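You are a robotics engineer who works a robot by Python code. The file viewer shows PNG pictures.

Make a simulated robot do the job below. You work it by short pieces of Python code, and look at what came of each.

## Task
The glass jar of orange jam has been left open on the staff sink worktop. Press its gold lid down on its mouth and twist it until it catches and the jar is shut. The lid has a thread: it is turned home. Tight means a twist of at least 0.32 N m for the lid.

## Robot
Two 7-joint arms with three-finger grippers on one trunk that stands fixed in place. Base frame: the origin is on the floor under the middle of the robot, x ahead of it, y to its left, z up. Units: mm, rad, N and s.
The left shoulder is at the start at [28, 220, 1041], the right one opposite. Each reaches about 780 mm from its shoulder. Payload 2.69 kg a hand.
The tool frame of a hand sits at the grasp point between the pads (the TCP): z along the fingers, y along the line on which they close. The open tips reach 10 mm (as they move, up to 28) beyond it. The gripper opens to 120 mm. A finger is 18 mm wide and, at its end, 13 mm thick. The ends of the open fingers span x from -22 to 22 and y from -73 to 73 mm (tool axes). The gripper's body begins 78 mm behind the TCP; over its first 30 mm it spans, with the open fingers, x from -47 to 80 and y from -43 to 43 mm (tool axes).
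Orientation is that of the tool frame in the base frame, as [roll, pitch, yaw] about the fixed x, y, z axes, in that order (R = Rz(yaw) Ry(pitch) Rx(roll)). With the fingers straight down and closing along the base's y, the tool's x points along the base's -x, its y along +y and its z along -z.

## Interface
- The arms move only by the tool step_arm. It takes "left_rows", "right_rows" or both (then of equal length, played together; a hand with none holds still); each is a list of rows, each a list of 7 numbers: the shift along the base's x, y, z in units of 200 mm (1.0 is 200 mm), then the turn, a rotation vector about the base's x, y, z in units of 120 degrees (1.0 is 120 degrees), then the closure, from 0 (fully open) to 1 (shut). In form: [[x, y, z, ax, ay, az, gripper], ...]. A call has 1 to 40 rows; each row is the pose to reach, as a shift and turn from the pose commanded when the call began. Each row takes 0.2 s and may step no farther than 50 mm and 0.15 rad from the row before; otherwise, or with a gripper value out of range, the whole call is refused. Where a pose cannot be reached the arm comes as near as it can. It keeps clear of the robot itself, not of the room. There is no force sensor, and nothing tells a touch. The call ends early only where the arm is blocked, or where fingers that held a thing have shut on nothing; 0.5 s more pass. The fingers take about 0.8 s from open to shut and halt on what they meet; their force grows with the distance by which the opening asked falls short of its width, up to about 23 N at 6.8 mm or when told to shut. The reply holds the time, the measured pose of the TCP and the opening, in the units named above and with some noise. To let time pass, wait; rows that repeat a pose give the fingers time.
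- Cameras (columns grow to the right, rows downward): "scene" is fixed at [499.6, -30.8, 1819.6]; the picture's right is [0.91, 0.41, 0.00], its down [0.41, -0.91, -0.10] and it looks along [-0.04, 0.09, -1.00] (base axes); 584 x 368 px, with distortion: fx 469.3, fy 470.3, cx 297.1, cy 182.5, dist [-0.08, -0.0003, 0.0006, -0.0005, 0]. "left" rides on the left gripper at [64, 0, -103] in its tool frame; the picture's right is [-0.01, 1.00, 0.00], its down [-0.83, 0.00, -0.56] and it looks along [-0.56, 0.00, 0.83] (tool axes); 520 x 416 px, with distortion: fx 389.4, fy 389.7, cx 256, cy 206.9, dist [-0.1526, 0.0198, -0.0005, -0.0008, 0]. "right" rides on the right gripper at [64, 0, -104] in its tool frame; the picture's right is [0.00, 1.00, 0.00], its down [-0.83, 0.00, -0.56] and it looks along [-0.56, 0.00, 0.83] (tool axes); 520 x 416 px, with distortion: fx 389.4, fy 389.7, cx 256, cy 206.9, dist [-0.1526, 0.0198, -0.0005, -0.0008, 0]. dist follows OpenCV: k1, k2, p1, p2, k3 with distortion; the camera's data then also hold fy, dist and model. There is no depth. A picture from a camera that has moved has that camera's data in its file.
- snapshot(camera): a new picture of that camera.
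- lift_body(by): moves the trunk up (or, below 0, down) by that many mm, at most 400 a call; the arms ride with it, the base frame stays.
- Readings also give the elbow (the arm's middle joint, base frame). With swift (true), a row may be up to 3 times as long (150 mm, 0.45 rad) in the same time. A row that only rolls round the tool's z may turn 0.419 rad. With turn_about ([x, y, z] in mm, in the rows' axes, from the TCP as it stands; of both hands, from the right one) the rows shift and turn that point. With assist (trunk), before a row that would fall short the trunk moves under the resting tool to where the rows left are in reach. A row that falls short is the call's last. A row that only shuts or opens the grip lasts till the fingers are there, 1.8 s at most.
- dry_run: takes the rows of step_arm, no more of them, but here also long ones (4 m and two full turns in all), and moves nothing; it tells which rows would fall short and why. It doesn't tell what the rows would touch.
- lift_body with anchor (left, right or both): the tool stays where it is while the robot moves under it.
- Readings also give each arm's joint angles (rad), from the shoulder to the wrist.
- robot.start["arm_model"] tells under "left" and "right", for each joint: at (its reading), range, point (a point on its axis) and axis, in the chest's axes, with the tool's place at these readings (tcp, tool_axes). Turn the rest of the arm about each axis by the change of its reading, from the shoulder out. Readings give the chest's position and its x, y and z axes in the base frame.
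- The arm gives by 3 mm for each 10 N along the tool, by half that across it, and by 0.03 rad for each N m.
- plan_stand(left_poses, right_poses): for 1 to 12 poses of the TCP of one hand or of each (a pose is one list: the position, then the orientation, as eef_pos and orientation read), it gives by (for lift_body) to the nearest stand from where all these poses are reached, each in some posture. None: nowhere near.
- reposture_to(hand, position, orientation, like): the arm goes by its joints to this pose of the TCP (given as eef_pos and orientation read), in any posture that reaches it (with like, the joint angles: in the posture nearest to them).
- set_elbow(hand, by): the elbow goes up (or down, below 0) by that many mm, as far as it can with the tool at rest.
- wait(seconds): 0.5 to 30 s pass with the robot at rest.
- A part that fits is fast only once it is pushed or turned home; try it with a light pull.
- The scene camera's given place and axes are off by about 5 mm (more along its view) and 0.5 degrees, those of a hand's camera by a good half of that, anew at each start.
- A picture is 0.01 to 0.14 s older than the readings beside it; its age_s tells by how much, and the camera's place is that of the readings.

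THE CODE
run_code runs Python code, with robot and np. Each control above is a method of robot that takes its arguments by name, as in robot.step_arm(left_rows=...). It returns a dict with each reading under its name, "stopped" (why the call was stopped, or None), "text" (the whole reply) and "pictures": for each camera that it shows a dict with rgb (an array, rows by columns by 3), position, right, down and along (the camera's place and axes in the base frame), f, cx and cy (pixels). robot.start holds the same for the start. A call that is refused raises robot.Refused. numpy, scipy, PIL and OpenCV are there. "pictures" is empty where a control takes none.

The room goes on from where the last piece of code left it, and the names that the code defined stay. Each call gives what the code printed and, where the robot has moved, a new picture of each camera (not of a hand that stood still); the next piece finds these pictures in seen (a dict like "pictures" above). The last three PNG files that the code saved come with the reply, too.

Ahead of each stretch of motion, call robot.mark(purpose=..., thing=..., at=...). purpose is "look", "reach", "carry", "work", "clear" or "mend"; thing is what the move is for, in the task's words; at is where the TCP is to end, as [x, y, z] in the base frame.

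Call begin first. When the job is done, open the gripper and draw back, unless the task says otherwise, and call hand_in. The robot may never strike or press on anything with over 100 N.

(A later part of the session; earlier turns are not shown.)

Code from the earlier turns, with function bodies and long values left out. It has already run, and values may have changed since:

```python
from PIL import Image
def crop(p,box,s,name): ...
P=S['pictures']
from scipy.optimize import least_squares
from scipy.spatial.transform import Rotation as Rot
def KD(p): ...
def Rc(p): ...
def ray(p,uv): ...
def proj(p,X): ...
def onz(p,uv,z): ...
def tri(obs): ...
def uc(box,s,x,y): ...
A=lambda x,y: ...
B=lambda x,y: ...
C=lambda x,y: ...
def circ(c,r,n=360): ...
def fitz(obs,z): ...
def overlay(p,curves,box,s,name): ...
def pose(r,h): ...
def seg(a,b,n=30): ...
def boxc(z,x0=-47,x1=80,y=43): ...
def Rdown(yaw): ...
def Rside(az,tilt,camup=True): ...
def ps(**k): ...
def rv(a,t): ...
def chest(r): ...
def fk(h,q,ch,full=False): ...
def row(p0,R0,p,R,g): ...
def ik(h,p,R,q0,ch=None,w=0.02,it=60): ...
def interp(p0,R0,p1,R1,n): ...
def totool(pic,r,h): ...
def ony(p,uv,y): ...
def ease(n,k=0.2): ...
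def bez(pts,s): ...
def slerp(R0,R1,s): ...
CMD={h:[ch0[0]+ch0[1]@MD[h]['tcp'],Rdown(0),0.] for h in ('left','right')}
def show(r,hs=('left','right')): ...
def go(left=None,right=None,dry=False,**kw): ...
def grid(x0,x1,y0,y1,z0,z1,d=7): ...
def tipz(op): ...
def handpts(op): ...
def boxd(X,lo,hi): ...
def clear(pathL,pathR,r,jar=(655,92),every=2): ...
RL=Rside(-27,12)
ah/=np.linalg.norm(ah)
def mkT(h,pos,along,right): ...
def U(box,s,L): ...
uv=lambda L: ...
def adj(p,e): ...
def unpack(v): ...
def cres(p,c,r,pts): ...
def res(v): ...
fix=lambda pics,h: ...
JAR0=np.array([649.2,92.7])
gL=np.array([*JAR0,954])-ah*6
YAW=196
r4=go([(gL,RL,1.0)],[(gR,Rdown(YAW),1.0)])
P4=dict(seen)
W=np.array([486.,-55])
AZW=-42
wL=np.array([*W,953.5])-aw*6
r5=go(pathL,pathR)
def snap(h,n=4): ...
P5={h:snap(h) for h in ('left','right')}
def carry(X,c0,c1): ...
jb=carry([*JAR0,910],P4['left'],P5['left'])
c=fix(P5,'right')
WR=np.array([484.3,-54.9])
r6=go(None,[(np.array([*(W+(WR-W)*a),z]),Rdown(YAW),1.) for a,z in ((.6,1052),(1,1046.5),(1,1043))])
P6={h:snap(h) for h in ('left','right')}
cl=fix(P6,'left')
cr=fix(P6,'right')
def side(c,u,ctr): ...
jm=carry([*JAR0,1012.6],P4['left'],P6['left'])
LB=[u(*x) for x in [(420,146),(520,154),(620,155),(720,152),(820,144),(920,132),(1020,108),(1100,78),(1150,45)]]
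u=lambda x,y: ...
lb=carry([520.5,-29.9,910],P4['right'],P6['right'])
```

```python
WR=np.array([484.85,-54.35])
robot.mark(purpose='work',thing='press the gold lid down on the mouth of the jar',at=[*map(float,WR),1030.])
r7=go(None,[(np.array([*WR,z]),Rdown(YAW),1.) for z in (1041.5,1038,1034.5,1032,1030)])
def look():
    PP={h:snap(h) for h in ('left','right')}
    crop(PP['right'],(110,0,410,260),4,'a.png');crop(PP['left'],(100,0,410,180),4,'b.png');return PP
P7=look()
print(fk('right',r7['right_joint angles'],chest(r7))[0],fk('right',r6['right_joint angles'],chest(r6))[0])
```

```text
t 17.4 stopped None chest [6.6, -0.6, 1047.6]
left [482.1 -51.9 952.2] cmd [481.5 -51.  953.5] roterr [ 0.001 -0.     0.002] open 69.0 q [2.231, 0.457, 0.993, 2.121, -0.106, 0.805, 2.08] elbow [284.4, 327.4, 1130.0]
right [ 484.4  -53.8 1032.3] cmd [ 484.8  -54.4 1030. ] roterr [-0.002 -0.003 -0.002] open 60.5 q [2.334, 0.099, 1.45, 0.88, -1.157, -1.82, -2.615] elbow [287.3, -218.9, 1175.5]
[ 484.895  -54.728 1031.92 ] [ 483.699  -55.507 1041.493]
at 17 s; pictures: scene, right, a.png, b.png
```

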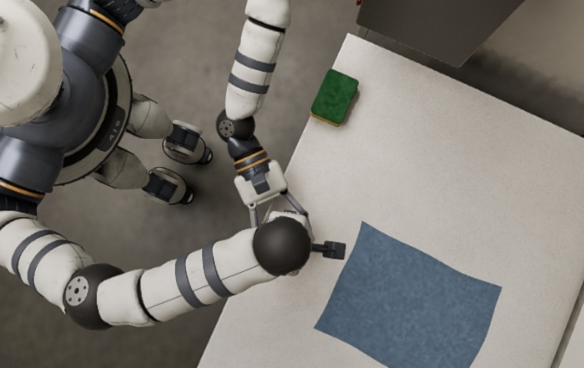

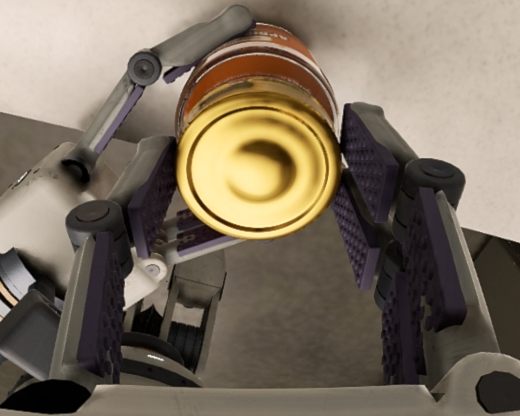

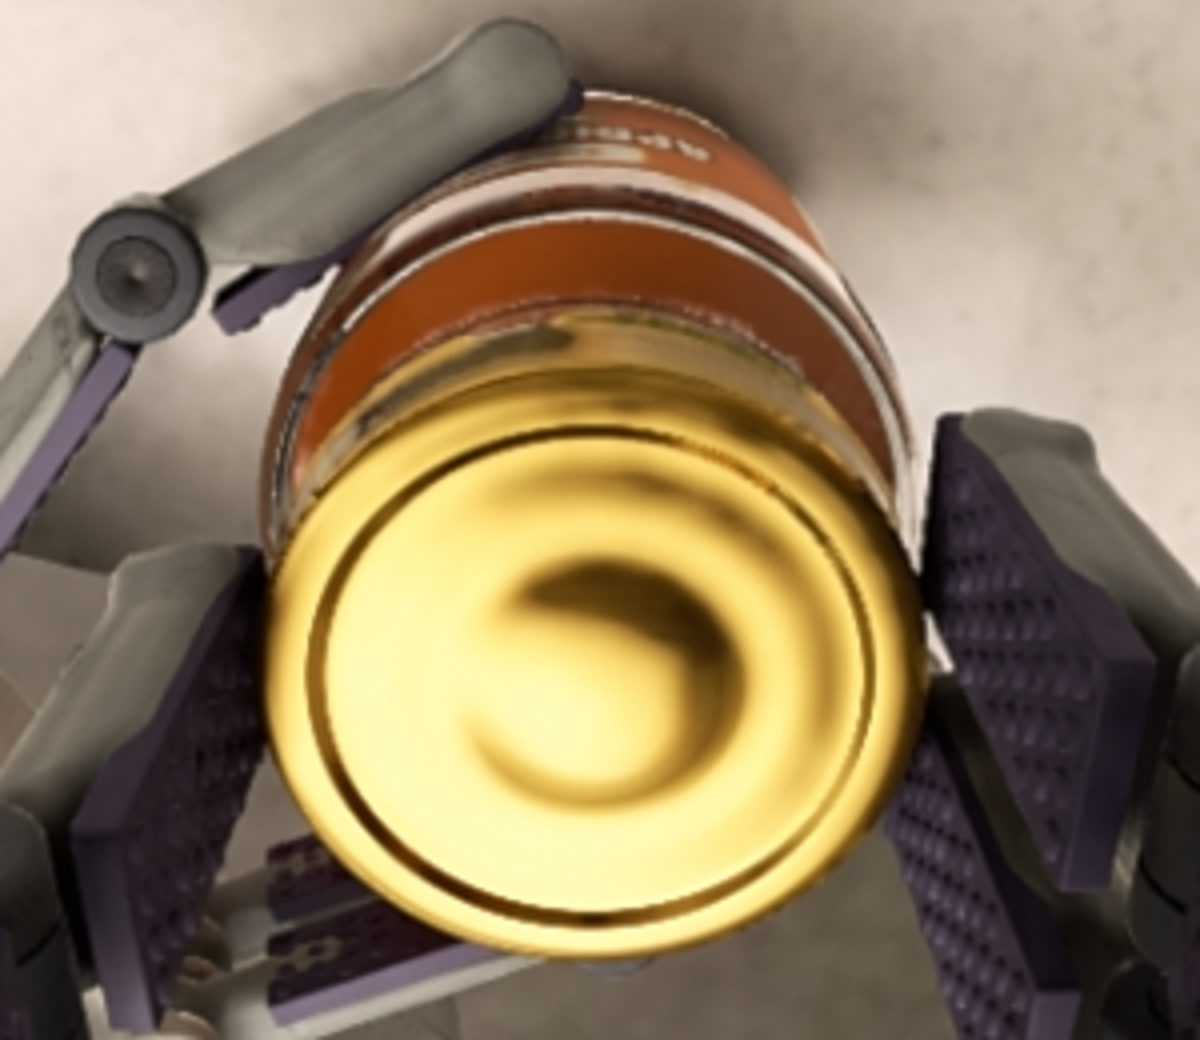

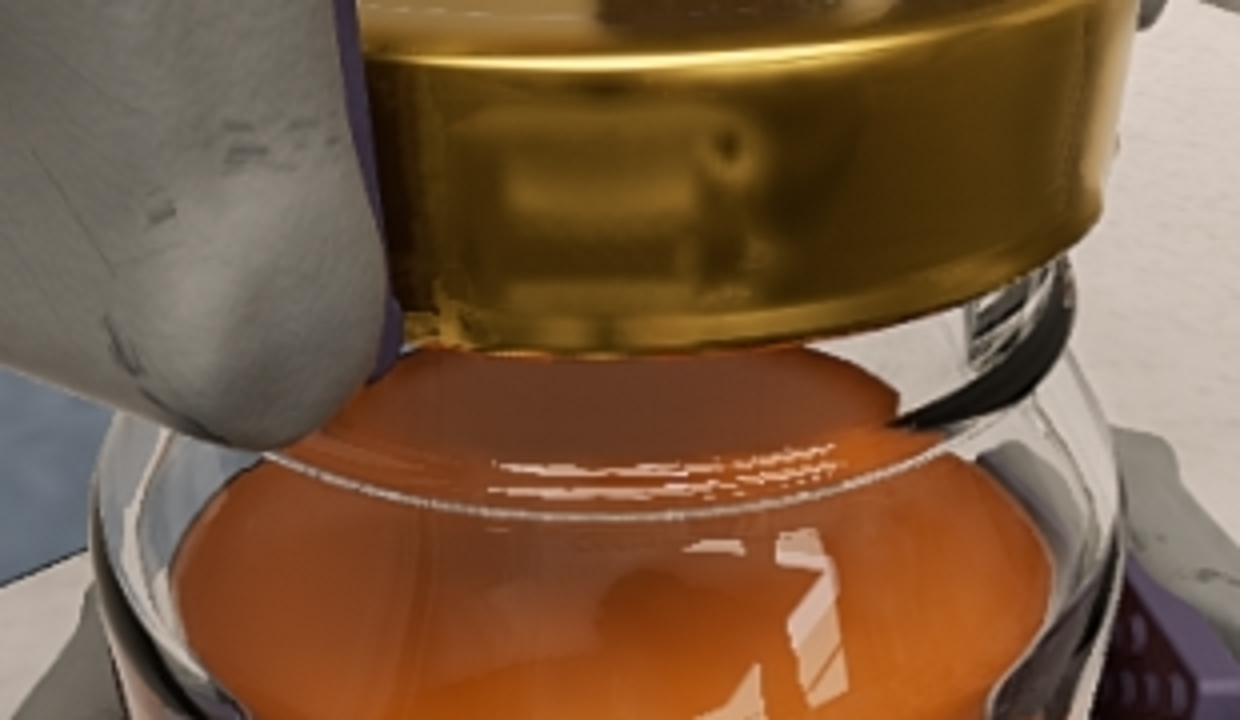

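```python
def twist(y0,y1,z0,z1,n,k=.2):
    return [(np.array([*WR,z0+(z1-z0)*s]),Rdown(y0+(y1-y0)*s),1.) for s in ease(n,k)]
robot.mark(purpose='work',thing='twist the gold lid clockwise on the jar',at=[*map(float,WR),1029.])
try: r8=go(None,twist(196,21,1030,1029,15))
except robot.Refused as e:
    print(e);r8=go(None,twist(196,21,1030,1029,24,.1))
P8=look()
print(fk('right',r8['right_joint angles'],chest(r8))[0])
```

```text
t 20.8 stopped None chest [8.4, 0.8, 1047.8]
left [481.9 -51.9 952.2] cmd [481.5 -51.  953.5] roterr [ 0.001 -0.    -0.   ] open 69.0 q [2.236, 0.459, 0.995, 2.124, -0.103, 0.805, 2.079] elbow [282.0, 328.2, 1127.2]
right [ 485.9  -53.6 1030.9] cmd [ 484.8  -54.4 1029. ] roterr [-0.001 -0.    -0.003] open 60.5 q [2.482, 0.059, 1.101, 0.887, -0.84, -1.681, 0.353] elbow [270.1, -211.8, 1205.6]
[ 485.884  -53.877 1031.134]
at 21 s; pictures: scene, right, a.png, b.png
```

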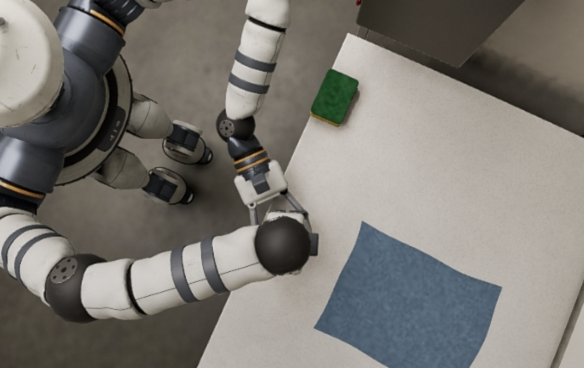

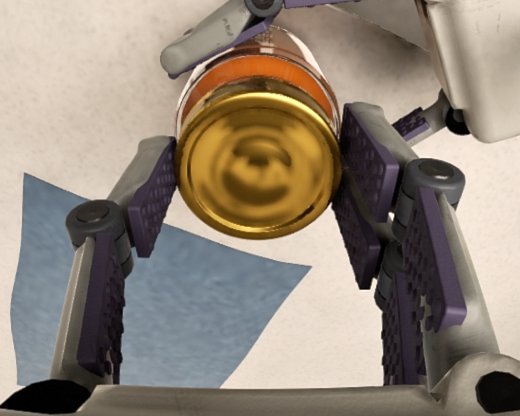

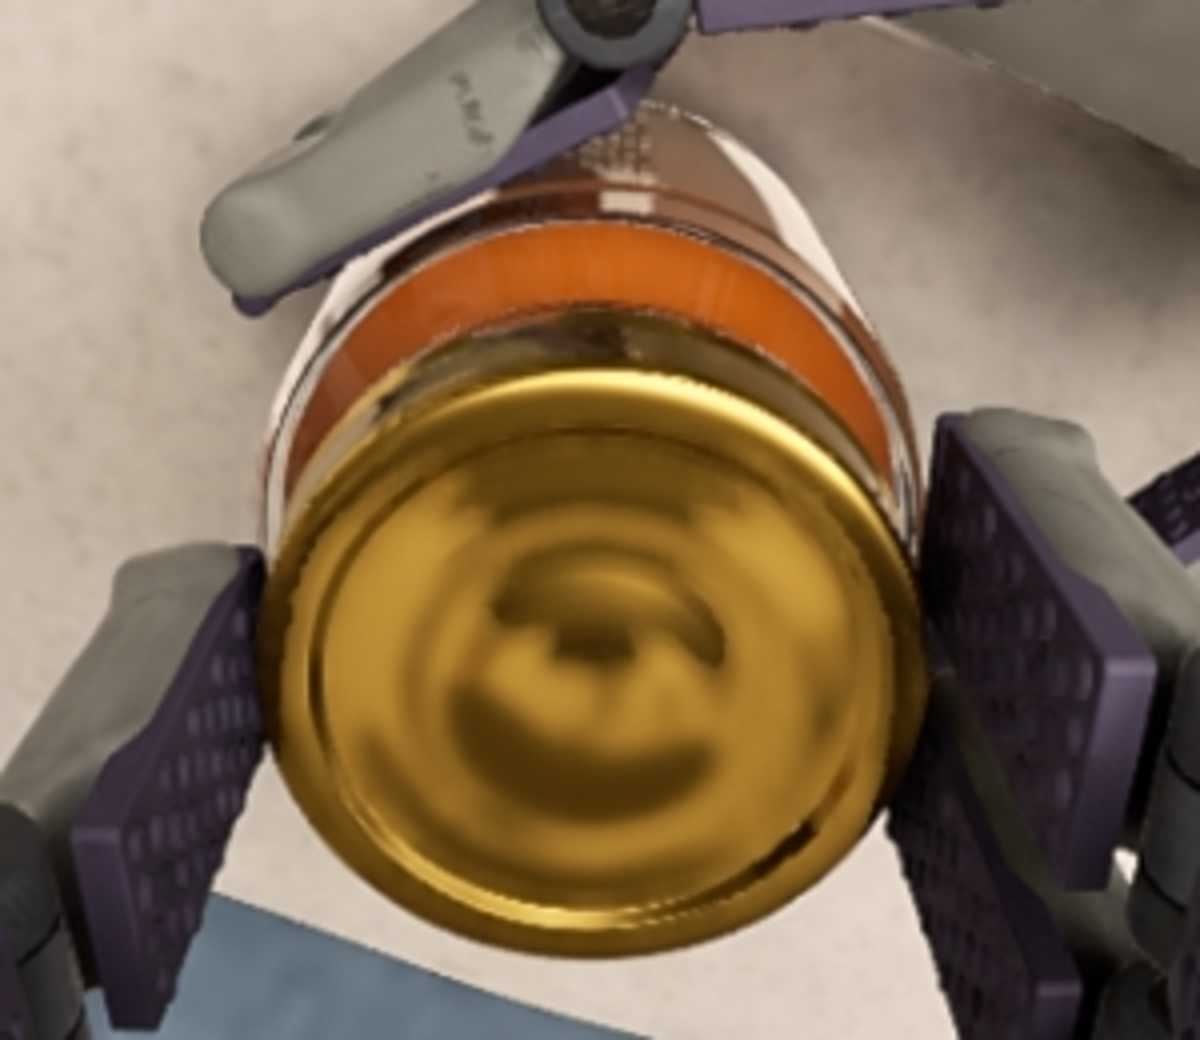

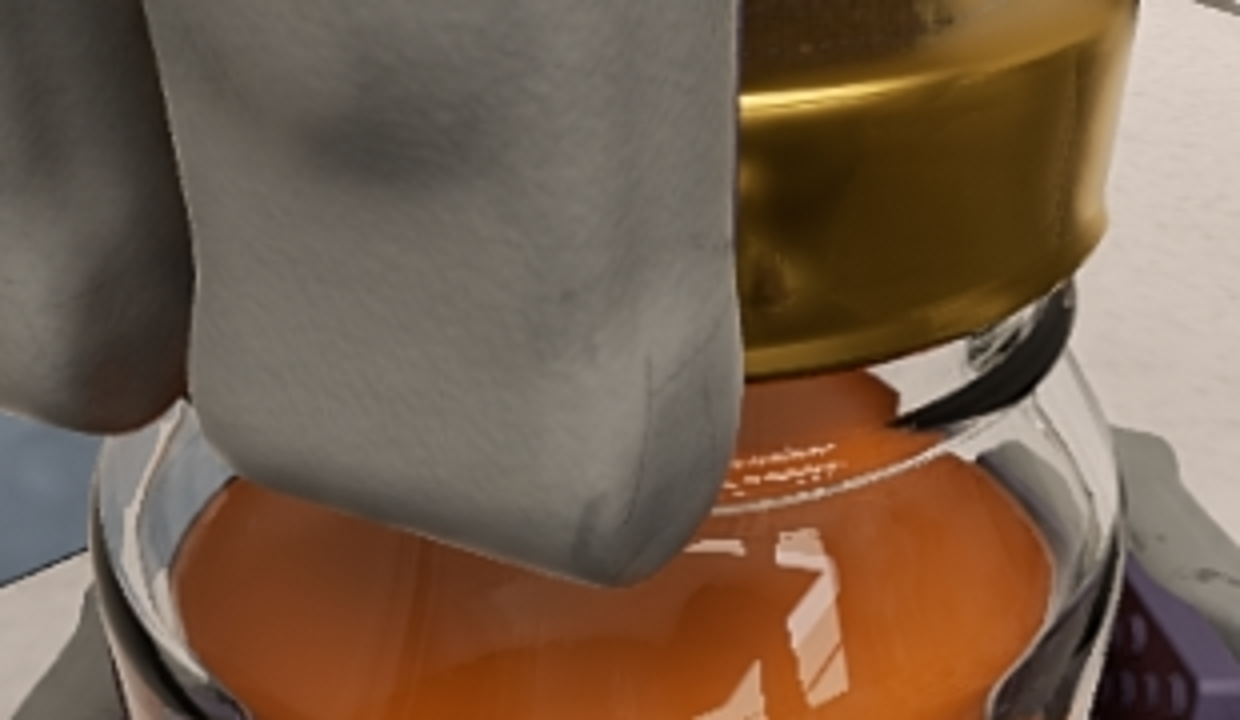

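```python
def lag(r): return Rot.from_matrix(pose(r,'right')[1]@CMD['right'][1].T).as_rotvec()[2]+.0025
robot.mark(purpose='work',thing='twist the gold lid clockwise until tight',at=[*map(float,WR),1028.])
r9=go(None,twist(21,-74,1029,1028.2,9,.25));print('lag',lag(r9))
P9=look();crop(P9['left'],(0,0,520,416),2,'c.png')
```

```text
t 23.3 stopped None chest [8.0, 0.8, 1048.1]
left [481.  -51.6 953.5] cmd [481.5 -51.  953.5] roterr [ 0.001  0.002 -0.018] open 69.0 q [2.234, 0.468, 0.995, 2.119, -0.117, 0.778, 2.08] elbow [284.3, 329.6, 1124.6]
right [ 484.1  -53.4 1028.4] cmd [ 484.8  -54.4 1028.2] roterr [ 0.006 -0.005  0.018] open 60.2 q [2.578, 0.003, 0.852, 0.906, -0.6, -1.587, 1.904] elbow [259.3, -199.9, 1221.9]
lag 0.020437718626357085
at 23 s; pictures: scene, right, a.png, b.png, c.png
```

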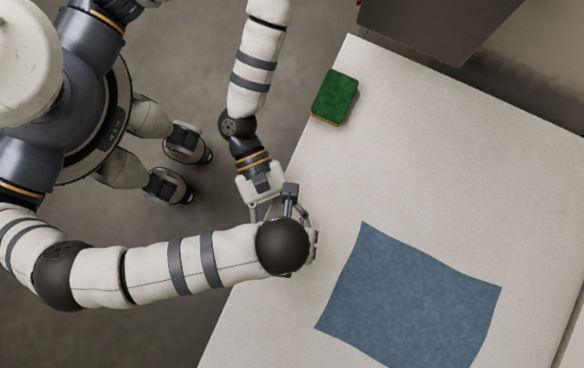

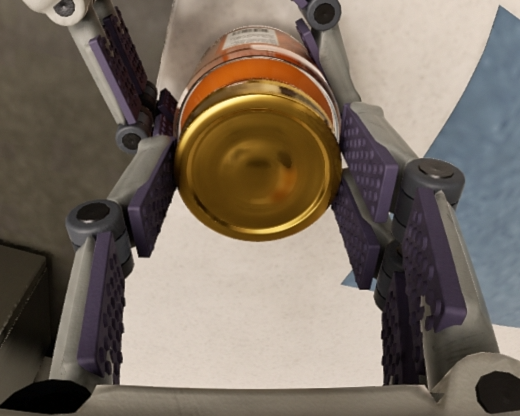

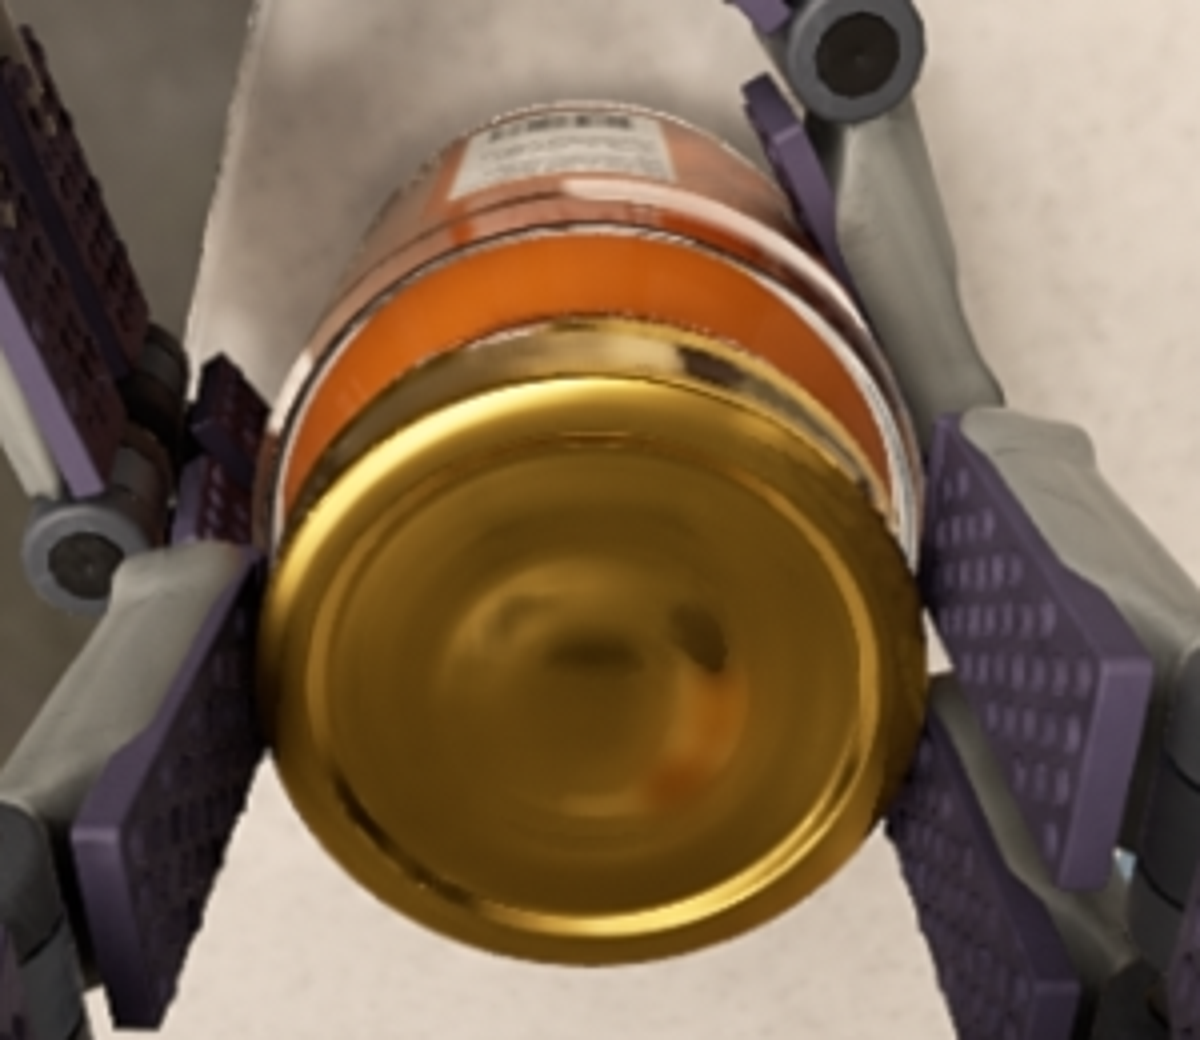

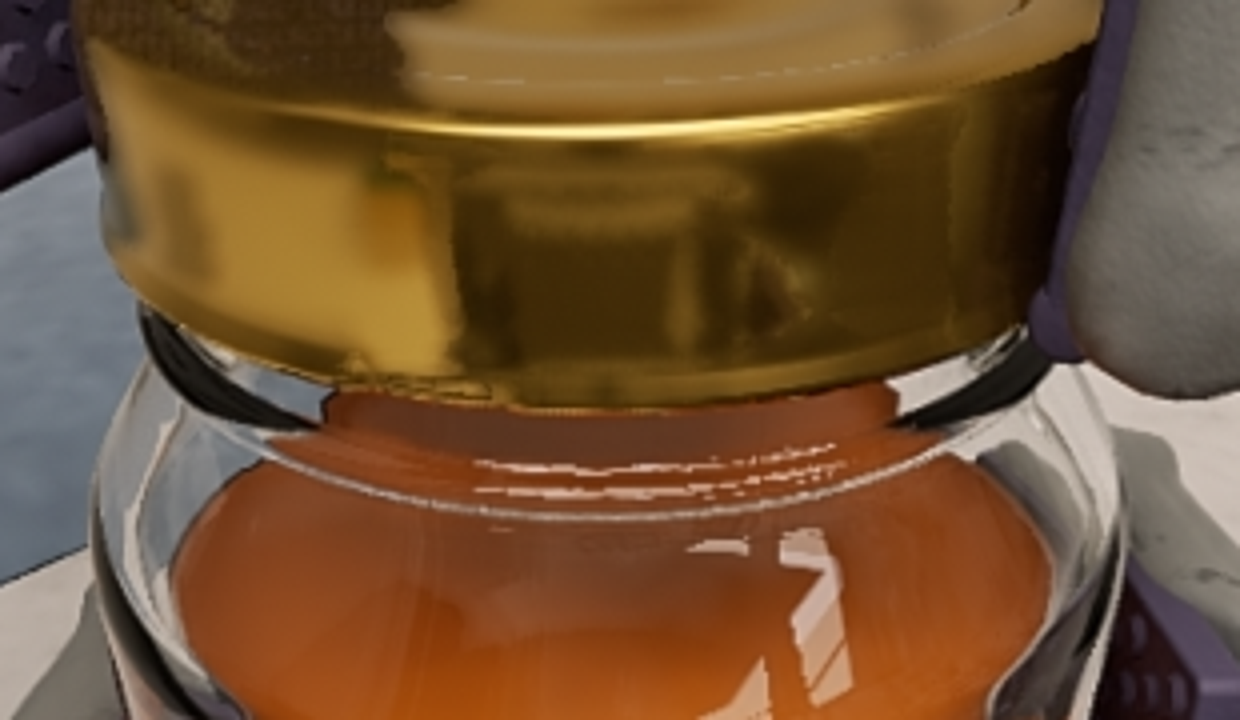

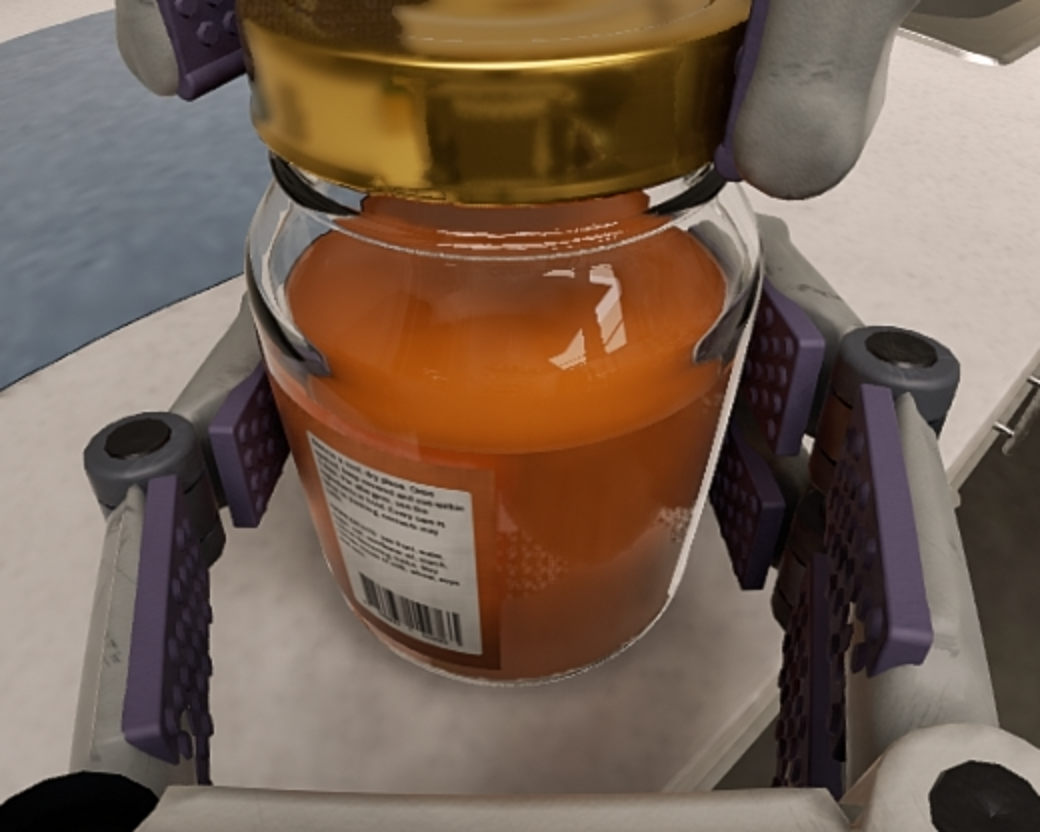

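```python
robot.mark(purpose='work',thing='light pull to check the gold lid',at=[*map(float,WR),1033.])
r10=go(None,[(np.array([*WR,z]),Rdown(-74),1.) for z in (1030.5,1033)]);print('lag',lag(r10))
P10=look()
print(fk('right',r10['right_joint angles'],chest(r10))[0],fk('right',r9['right_joint angles'],chest(r9))[0])
```

```text
t 24.0 stopped None chest [8.5, 0.9, 1048.0]
left [481.  -52.2 954.9] cmd [481.5 -51.  953.5] roterr [-0.002  0.002 -0.013] open 69.0 q [2.238, 0.468, 0.997, 2.121, -0.112, 0.778, 2.082] elbow [283.5, 328.4, 1133.8]
right [ 485.1  -54.5 1030.9] cmd [ 484.8  -54.4 1033. ] roterr [ 0.003 -0.004  0.016] open 60.2 q [2.58, 0.0, 0.85, 0.897, -0.599, -1.593, 1.902] elbow [255.3, -196.2, 1219.0]
lag 0.01844636687801478
[ 485.585  -53.051 1032.12 ] [ 484.522  -52.644 1030.178]
at 24 s; pictures: scene, a.png, b.png
```

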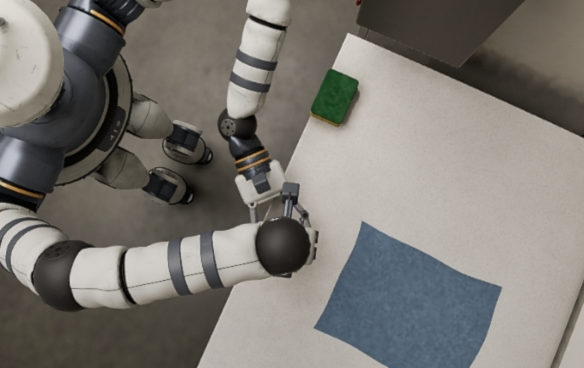

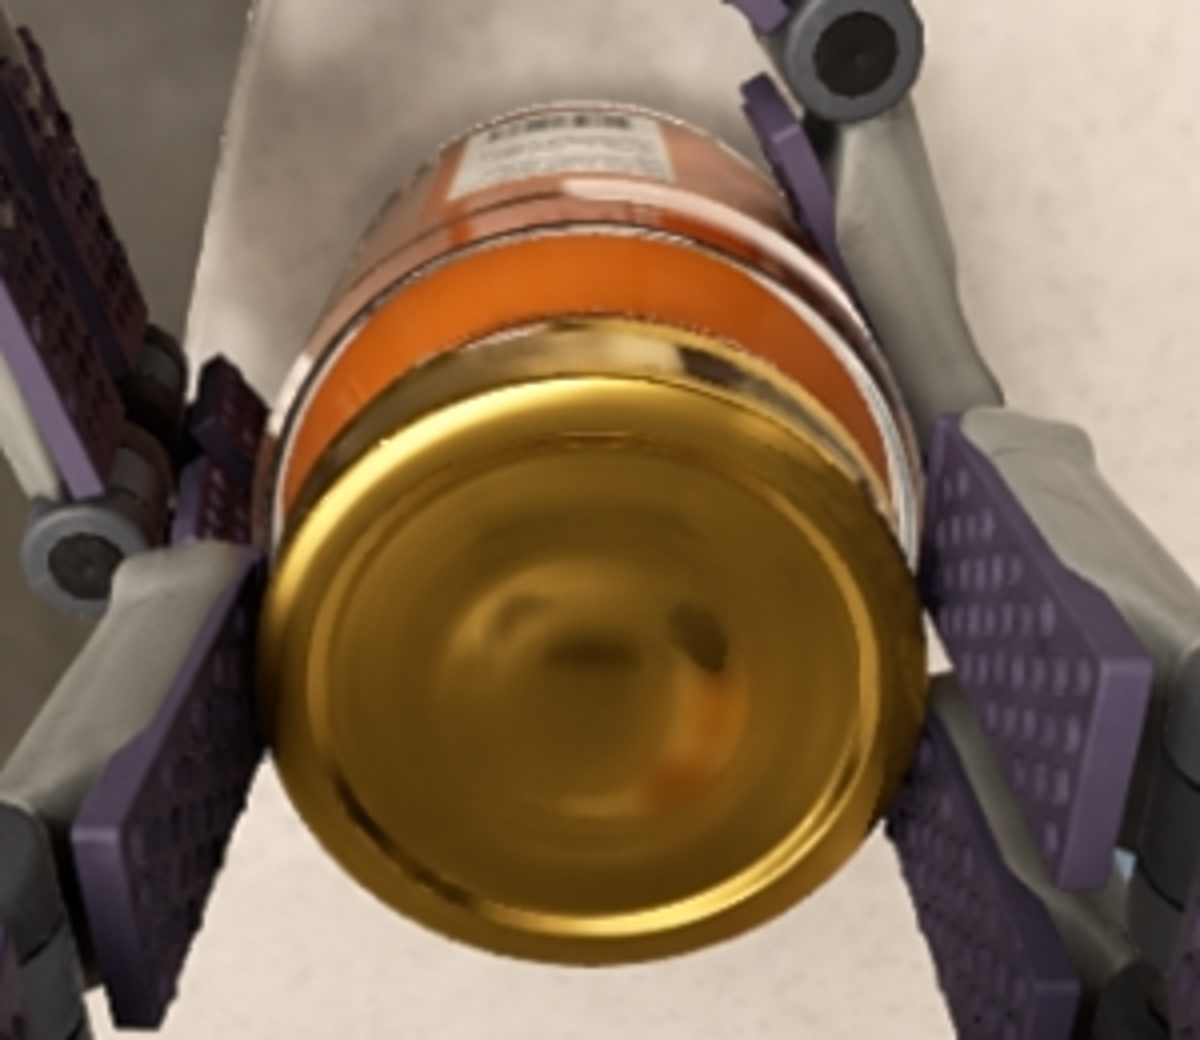

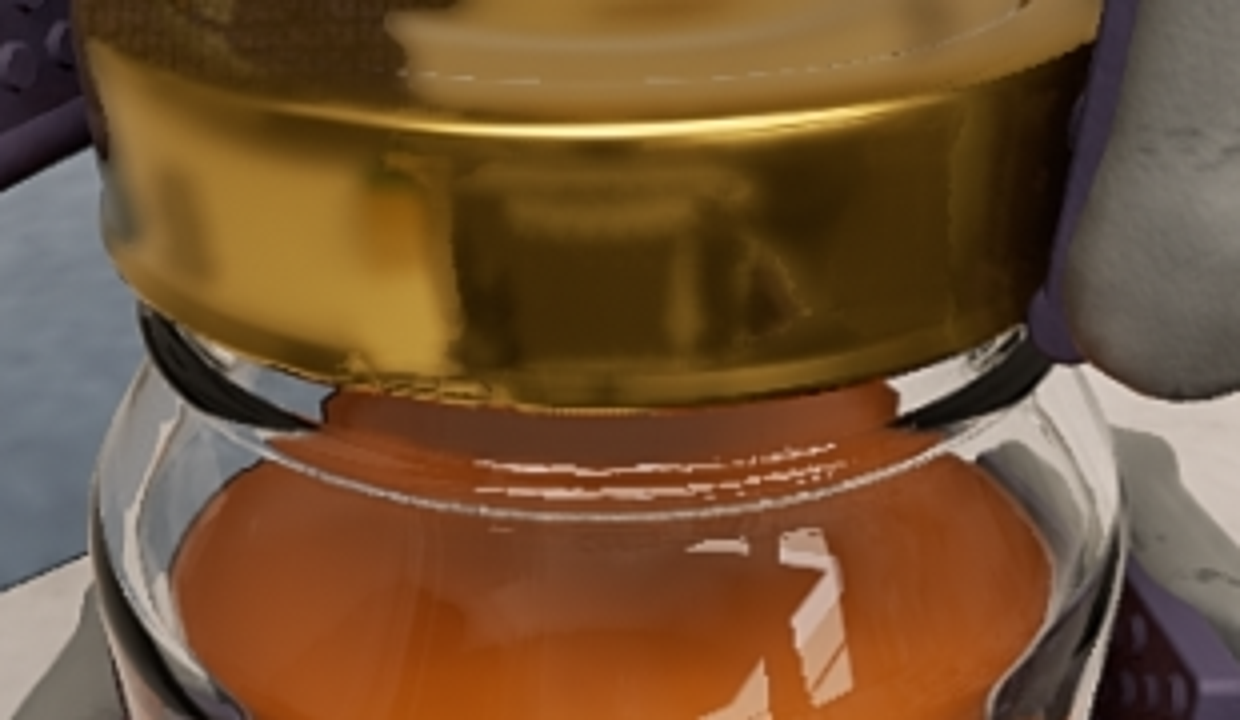

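```python
p0=np.array([*WR,1033.]);Rq=Rdown(-74);endR=np.array([410,-170,1095.])
sr=list(ease(11,.3))+[1.]*9
pathR=[(bez([p0,p0+[0,0,35],p0+[0,0,50],endR+[40,50,0],endR],s),Rq,.33*(1-np.clip((s-.5)/.4,0,1))) for s in sr]
sl=[0.]*4+list(ease(16,.35));bL=gL+[0,0,-.7]
pathL=[(bez([wL,wL+[0,0,15],bL+[0,0,20],bL],s),Rside(-27+(AZW+27)*np.clip((1-s-.3)/.55,0,1),12),1.) for s in sl]
clear(pathL,pathR,r10,JAR0,1)
for (a,Ra,_),(b,Rb,g) in zip(pathL,pathR):
    X=b+handpts(120*(1-g))@Rb.T;c=a+Ra[:,2]*5
    print(b.round(),np.hypot(np.maximum(0,np.linalg.norm(X[:,:2]-c[:2],axis=1)-30),np.maximum(0,X[:,2]-(a[2]+63))).min().round(),end='; ')
print(go(pathL,pathR,dry=True))
```

```text
1 wrist [321.  93. 999.] elb [ 286.  328. 1128.] box 99 sponge 109 jar 125 hands 33 zminL 925 zminR 1016 err 0 0
2 wrist [321.  93. 999.] elb [ 286.  328. 1128.] box 99 sponge 109 jar 125 hands 42 zminL 925 zminR 1025 err 0 0
3 wrist [321.  93. 999.] elb [ 286.  328. 1128.] box 99 sponge 109 jar 125 hands 49 zminL 925 zminR 1036 err 0 0
4 wrist [321.  93. 999.] elb [ 286.  328. 1128.] box 99 sponge 109 jar 125 hands 53 zminL 925 zminR 1047 err 0 0
5 wrist [ 321.   93. 1000.] elb [ 286.  328. 1129.] box 99 sponge 109 jar 125 hands 61 zminL 926 zminR 1055 err 0 0
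6 wrist [ 323.   95. 1002.] elb [ 285.  330. 1130.] box 100 sponge 109 jar 124 hands 75 zminL 928 zminR 1063 err 0 0
7 wrist [ 326.   98. 1004.] elb [ 283.  333. 1131.] box 101 sponge 106 jar 119 hands 94 zminL 930 zminR 1071 err 0 0
8 wrist [ 332.  103. 1006.] elb [ 281.  337. 1131.] box 101 sponge 101 jar 109 hands 100 zminL 932 zminR 1079 err 0 0
9 wrist [ 340.  108. 1008.] elb [ 279.  340. 1133.] box 101 sponge 93 jar 92 hands 105 zminL 934 zminR 1084 err 0 0
10 wrist [ 351.  117. 1010.] elb [ 276.  345. 1133.] box 99 sponge 82 jar 71 hands 115 zminL 936 zminR 1085 err 0 0
11 wrist [ 365.  127. 1012.] elb [ 274.  351. 1133.] box 95 sponge 69 jar 47 hands 131 zminL 938 zminR 1085 err 0 0
12 wrist [ 381.  138. 1012.] elb [ 272.  355. 1131.] box 89 sponge 57 jar 22 hands 148 zminL 938 zminR 1085 err 0 0
13 wrist [ 396.  149. 1012.] elb [ 271.  358. 1128.] box 82 sponge 46 jar 0 hands 167 zminL 938 zminR 1085 err 0 0
14 wrist [ 411.  158. 1011.] elb [ 272.  360. 1126.] box 74 sponge 36 jar 0 hands 186 zminL 937 zminR 1085 err 0 0
15 wrist [ 426.  171. 1010.] elb [ 272.  362. 1120.] box 64 sponge 32 jar 0 hands 205 zminL 936 zminR 1085 err 0 0
16 wrist [ 439.  182. 1007.] elb [ 272.  366. 1114.] box 55 sponge 26 jar 0 hands 221 zminL 933 zminR 1085 err 0 0
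17 wrist [ 447.  189. 1005.] elb [ 272.  367. 1109.] box 49 sponge 20 jar 0 hands 231 zminL 930 zminR 1085 err 0 0
18 wrist [ 450.  192. 1002.] elb [ 273.  368. 1106.] box 46 sponge 18 jar 0 hands 236 zminL 928 zminR 1085 err 0 0
19 wrist [ 452.  193. 1000.] elb [ 273.  368. 1104.] box 45 sponge 16 jar 0 hands 239 zminL 926 zminR 1085 err 0 0
20 wrist [452. 193. 999.] elb [ 273.  368. 1103.] box 45 sponge 15 jar 0 hands 239 zminL 925 zminR 1085 err 0 0
[ 2.158  0.607  0.973  1.622 -0.171  0.446  2.122] [ 2.906  0.386  0.81   1.353 -0.626 -1.641  1.905]
[ 485.  -54. 1038.] 10.0; [ 485.  -55. 1046.] 13.0; [ 484.  -57. 1058.] 21.0; [ 481.  -62. 1068.] 30.0; [ 475.  -71. 1076.] 38.0; [ 467.  -86. 1083.] 44.0; [ 456. -104. 1088.] 50.0; [ 441. -127. 1092.] 57.0; [ 426. -148. 1094.] 76.0; [ 416. -163. 1095.] 103.0; [ 410. -170. 1095.] 131.0; [ 410. -170. 1095.] 154.0; [ 410. -170. 1095.] 179.0; [ 410. -170. 1095.] 203.0; [ 410. -170. 1095.] 224.0; [ 410. -170. 1095.] 241.0; [ 410. -170. 1095.] 251.0; [ 410. -170. 1095.] 256.0; [ 410. -170. 1095.] 259.0; [ 410. -170. 1095.] 259.0; every row is in reach
at 24 s; pictures: scene
```

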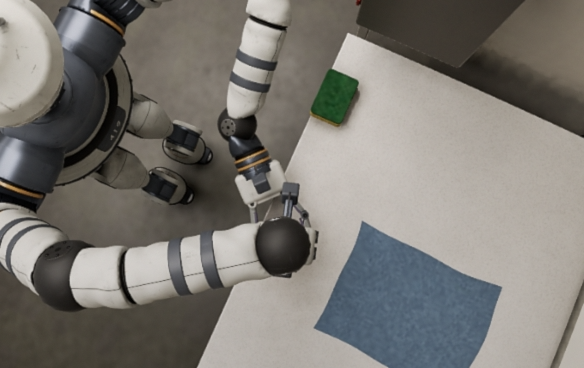

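```python
robot.mark(purpose='clear',thing='gold lid',at=[*map(float,p0)])
r11=go(None,[(p0,Rq,.33)])
if r11['right_opening']>74 and not r11['stopped']:
    robot.mark(purpose='carry',thing='shut glass jar back to its place',at=[*map(float,bL)])
    r12=go(pathL,pathR)
    P12={'left':snap('left')};crop(P12['left'],(100,0,410,180),4,'b.png')
```

```text
t 24.9 stopped None chest [8.2, 0.9, 1048.2]
left [480.3 -51.2 954.8] cmd [481.5 -51.  953.5] roterr [0.002 0.002 0.004] open 69.0 q [2.236, 0.457, 0.995, 2.124, -0.099, 0.806, 2.079] elbow [283.9, 326.9, 1126.4]
right [ 485.4  -54.  1032.5] cmd [ 484.8  -54.4 1033. ] roterr [ 0.004 -0.004 -0.   ] open 80.5 q [2.58, -0.002, 0.846, 0.892, -0.595, -1.595, 1.916] elbow [259.1, -198.2, 1217.8]
t 29.0 stopped None chest [7.4, 0.2, 1047.3]
left [644.8  95.7 953.9] cmd [643.9  95.4 953.3] roterr [-0.001  0.001  0.004] open 69.0 q [2.161, 0.602, 0.967, 1.616, -0.169, 0.449, 2.129] elbow [273.0, 363.0, 1103.8]
right [ 410.6 -170.  1093.6] cmd [ 410. -170. 1095.] roterr [ 0.    -0.001 -0.   ] open 119.7 q [2.887, 0.393, 0.838, 1.347, -0.648, -1.651, 1.92] elbow [186.6, -311.9, 1269.9]
at 29 s; pictures: scene, right, left, b.png
```

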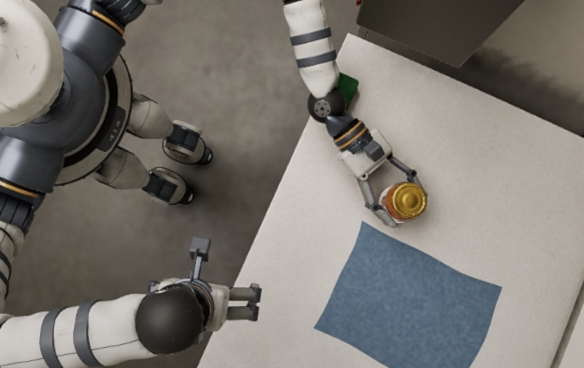

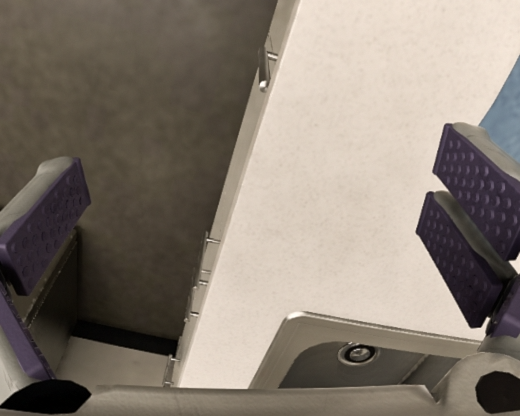

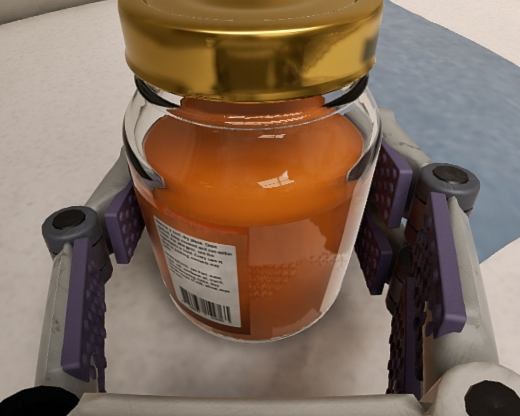

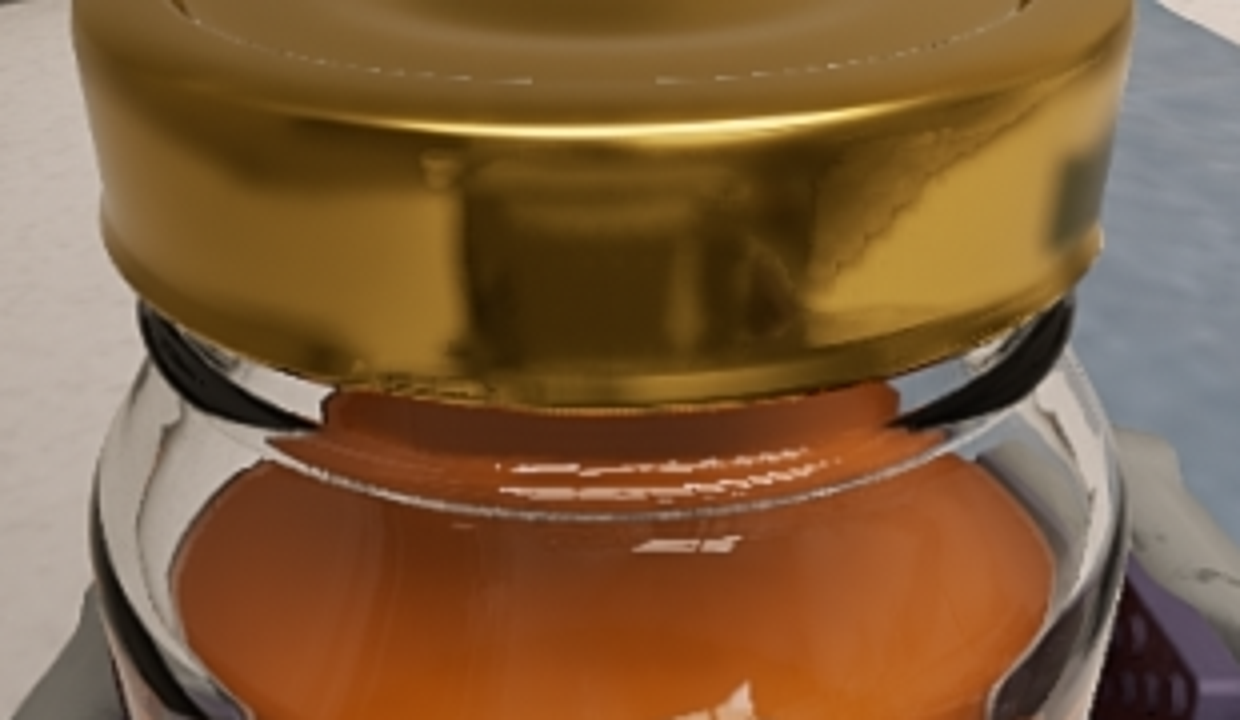

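```python
endL=np.array([525,135,1030.])
pathL=[(bez([bL,bL-ah*40+[0,0,28],bL-ah*90+[0,0,55],endL],s),RL,0.) for s in ease(9,.3)]
clear(pathL,[tuple(CMD['right'])]*9,r12,JAR0,1);print(go(pathL,None,dry=True))
```

```text
1 wrist [ 447.  196. 1003.] elb [ 269.  371. 1107.] box 46 sponge 18 jar 25 hands 213 zminL 929 zminR 1085 err 0 0
2 wrist [ 435.  201. 1011.] elb [ 261.  380. 1115.] box 48 sponge 22 jar 26 hands 210 zminL 937 zminR 1085 err 0 0
3 wrist [ 419.  209. 1023.] elb [ 248.  392. 1126.] box 52 sponge 20 jar 32 hands 206 zminL 949 zminR 1085 err 0 0
4 wrist [ 402.  217. 1034.] elb [ 235.  403. 1136.] box 58 sponge 27 jar 42 hands 203 zminL 960 zminR 1085 err 0 0
5 wrist [ 385.  223. 1045.] elb [ 221.  413. 1145.] box 65 sponge 34 jar 53 hands 199 zminL 971 zminR 1085 err 0 0
6 wrist [ 367.  229. 1056.] elb [ 206.  422. 1154.] box 74 sponge 45 jar 66 hands 197 zminL 982 zminR 1085 err 0 0
7 wrist [ 350.  232. 1066.] elb [ 193.  430. 1161.] box 85 sponge 55 jar 80 hands 196 zminL 992 zminR 1085 err 0 0
8 wrist [ 338.  233. 1073.] elb [ 184.  434. 1166.] box 93 sponge 62 jar 89 hands 194 zminL 999 zminR 1085 err 0 0
9 wrist [ 333.  233. 1076.] elb [ 180.  435. 1169.] box 97 sponge 65 jar 94 hands 194 zminL 1002 zminR 1085 err 0 0
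[2.652 0.891 0.736 2.186 0.086 0.56  1.966] [ 2.887  0.393  0.839  1.344 -0.646 -1.655  1.918]
every row is in reach
at 29 s; pictures: scene
```

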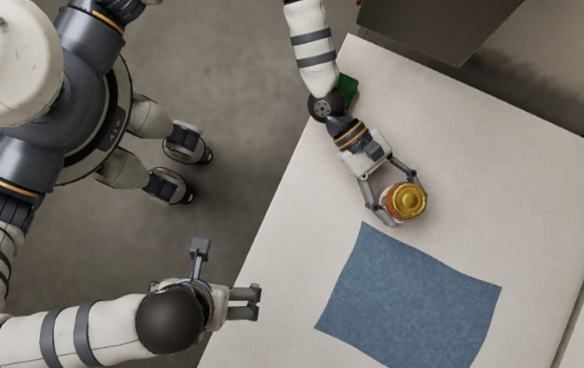

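```python
robot.mark(purpose='clear',thing='glass jar',at=[*map(float,endL)])
r13=go([(bL,RL,0.)]+pathL,None)
F={h:snap(h) for h in ('left','scene')}
crop(F['left'],(130,0,390,260),4,'a.png')
Image.fromarray(np.vstack([P['scene']['rgb'][:250,280:],F['scene']['rgb'][:250,280:]]).astype(np.uint8)).resize((760,1250),Image.BICUBIC).save('b.png')
```

```text
t 32.3 stopped None chest [7.3, 0.1, 1047.2]
left [ 525.6  134.3 1030. ] cmd [ 525.  135. 1030.] roterr [ 0.     0.    -0.002] open 119.6 q [2.656, 0.89, 0.73, 2.187, 0.08, 0.559, 1.974] elbow [179.8, 432.0, 1170.3]
right [ 410.4 -170.1 1093.4] cmd [ 410. -170. 1095.] roterr [ 0.    -0.001 -0.   ] open 119.7 q [2.885, 0.393, 0.838, 1.347, -0.648, -1.651, 1.918] elbow [188.6, -313.1, 1266.6]
at 32 s; pictures: scene, left, a.png, b.png
```

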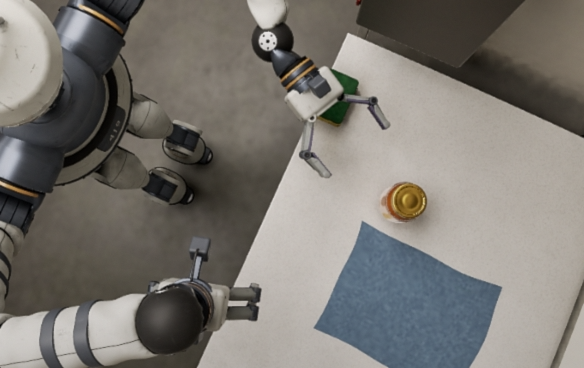

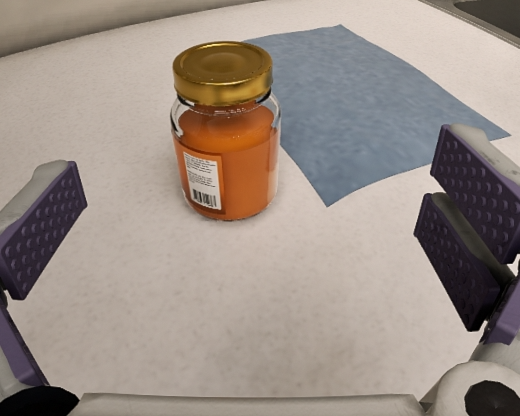

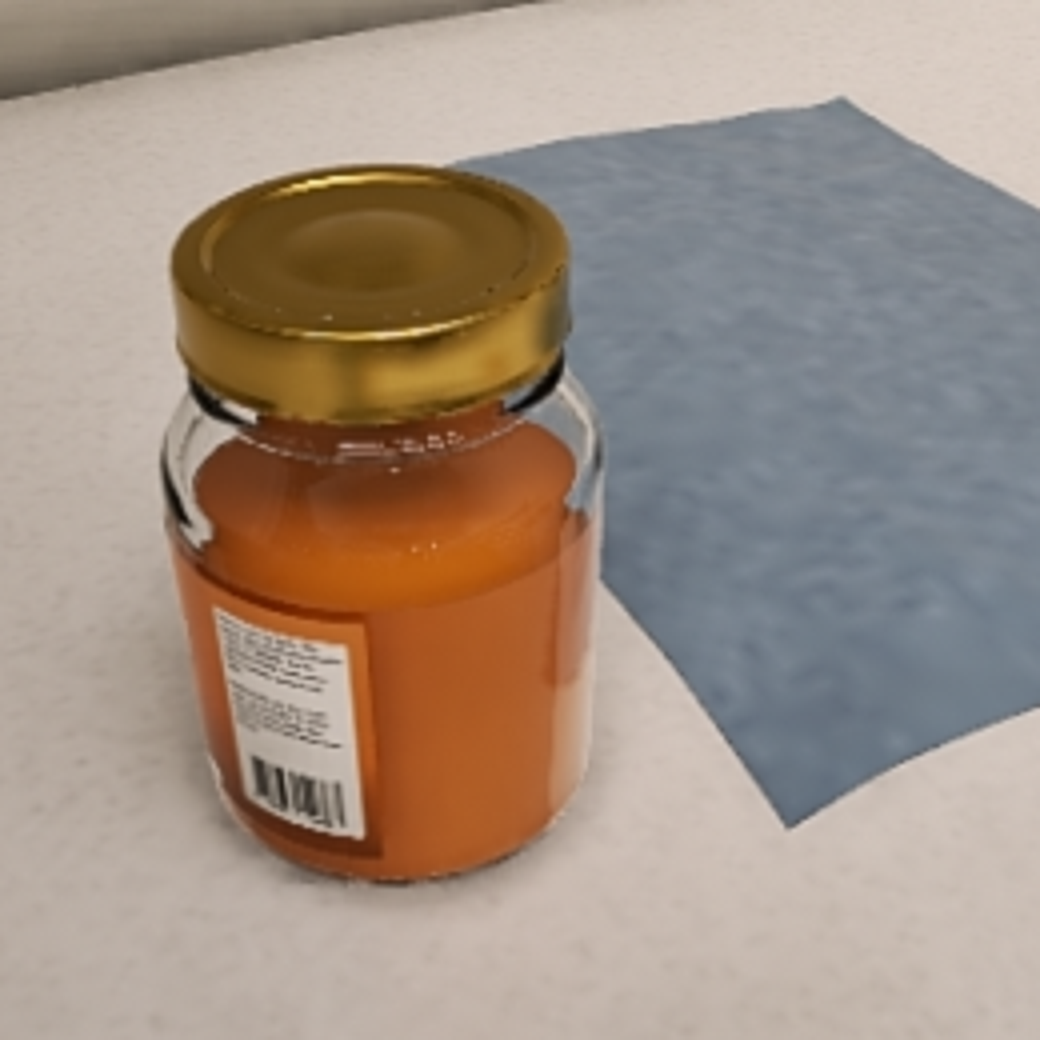

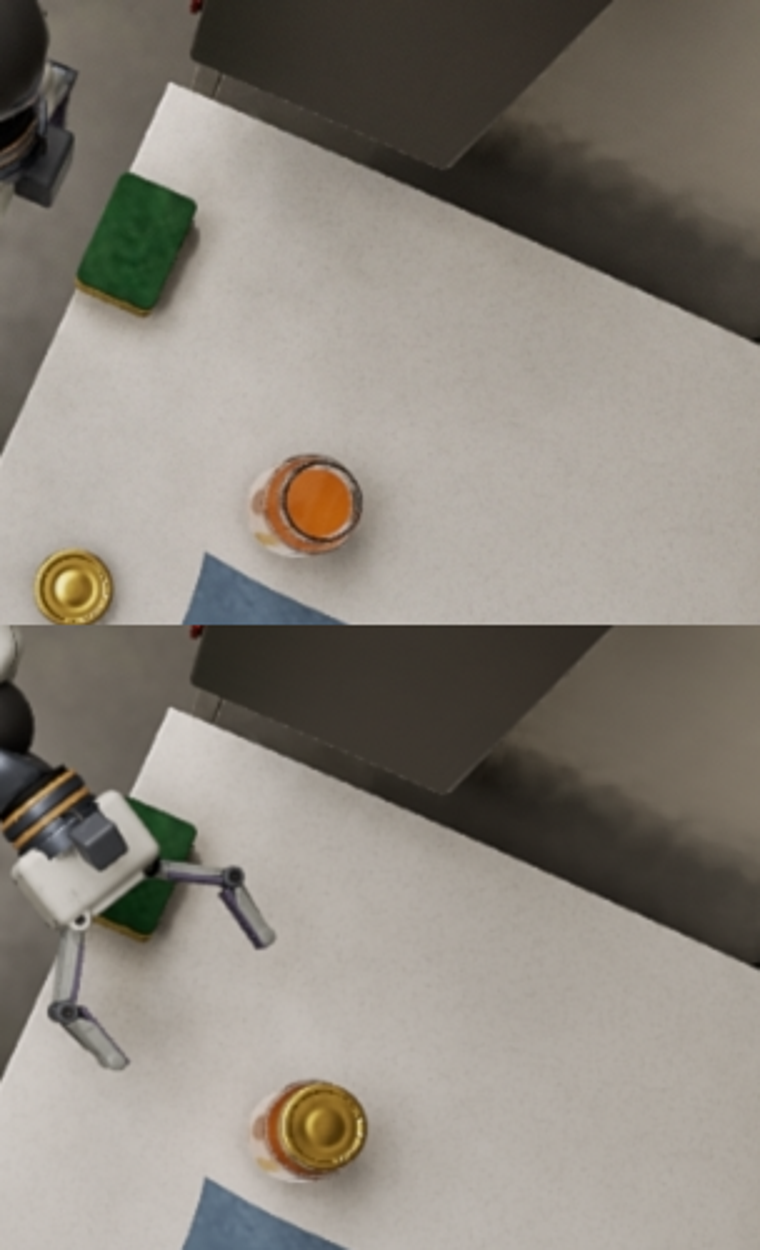

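Request:
hand_in()

```text
Handed in.
```

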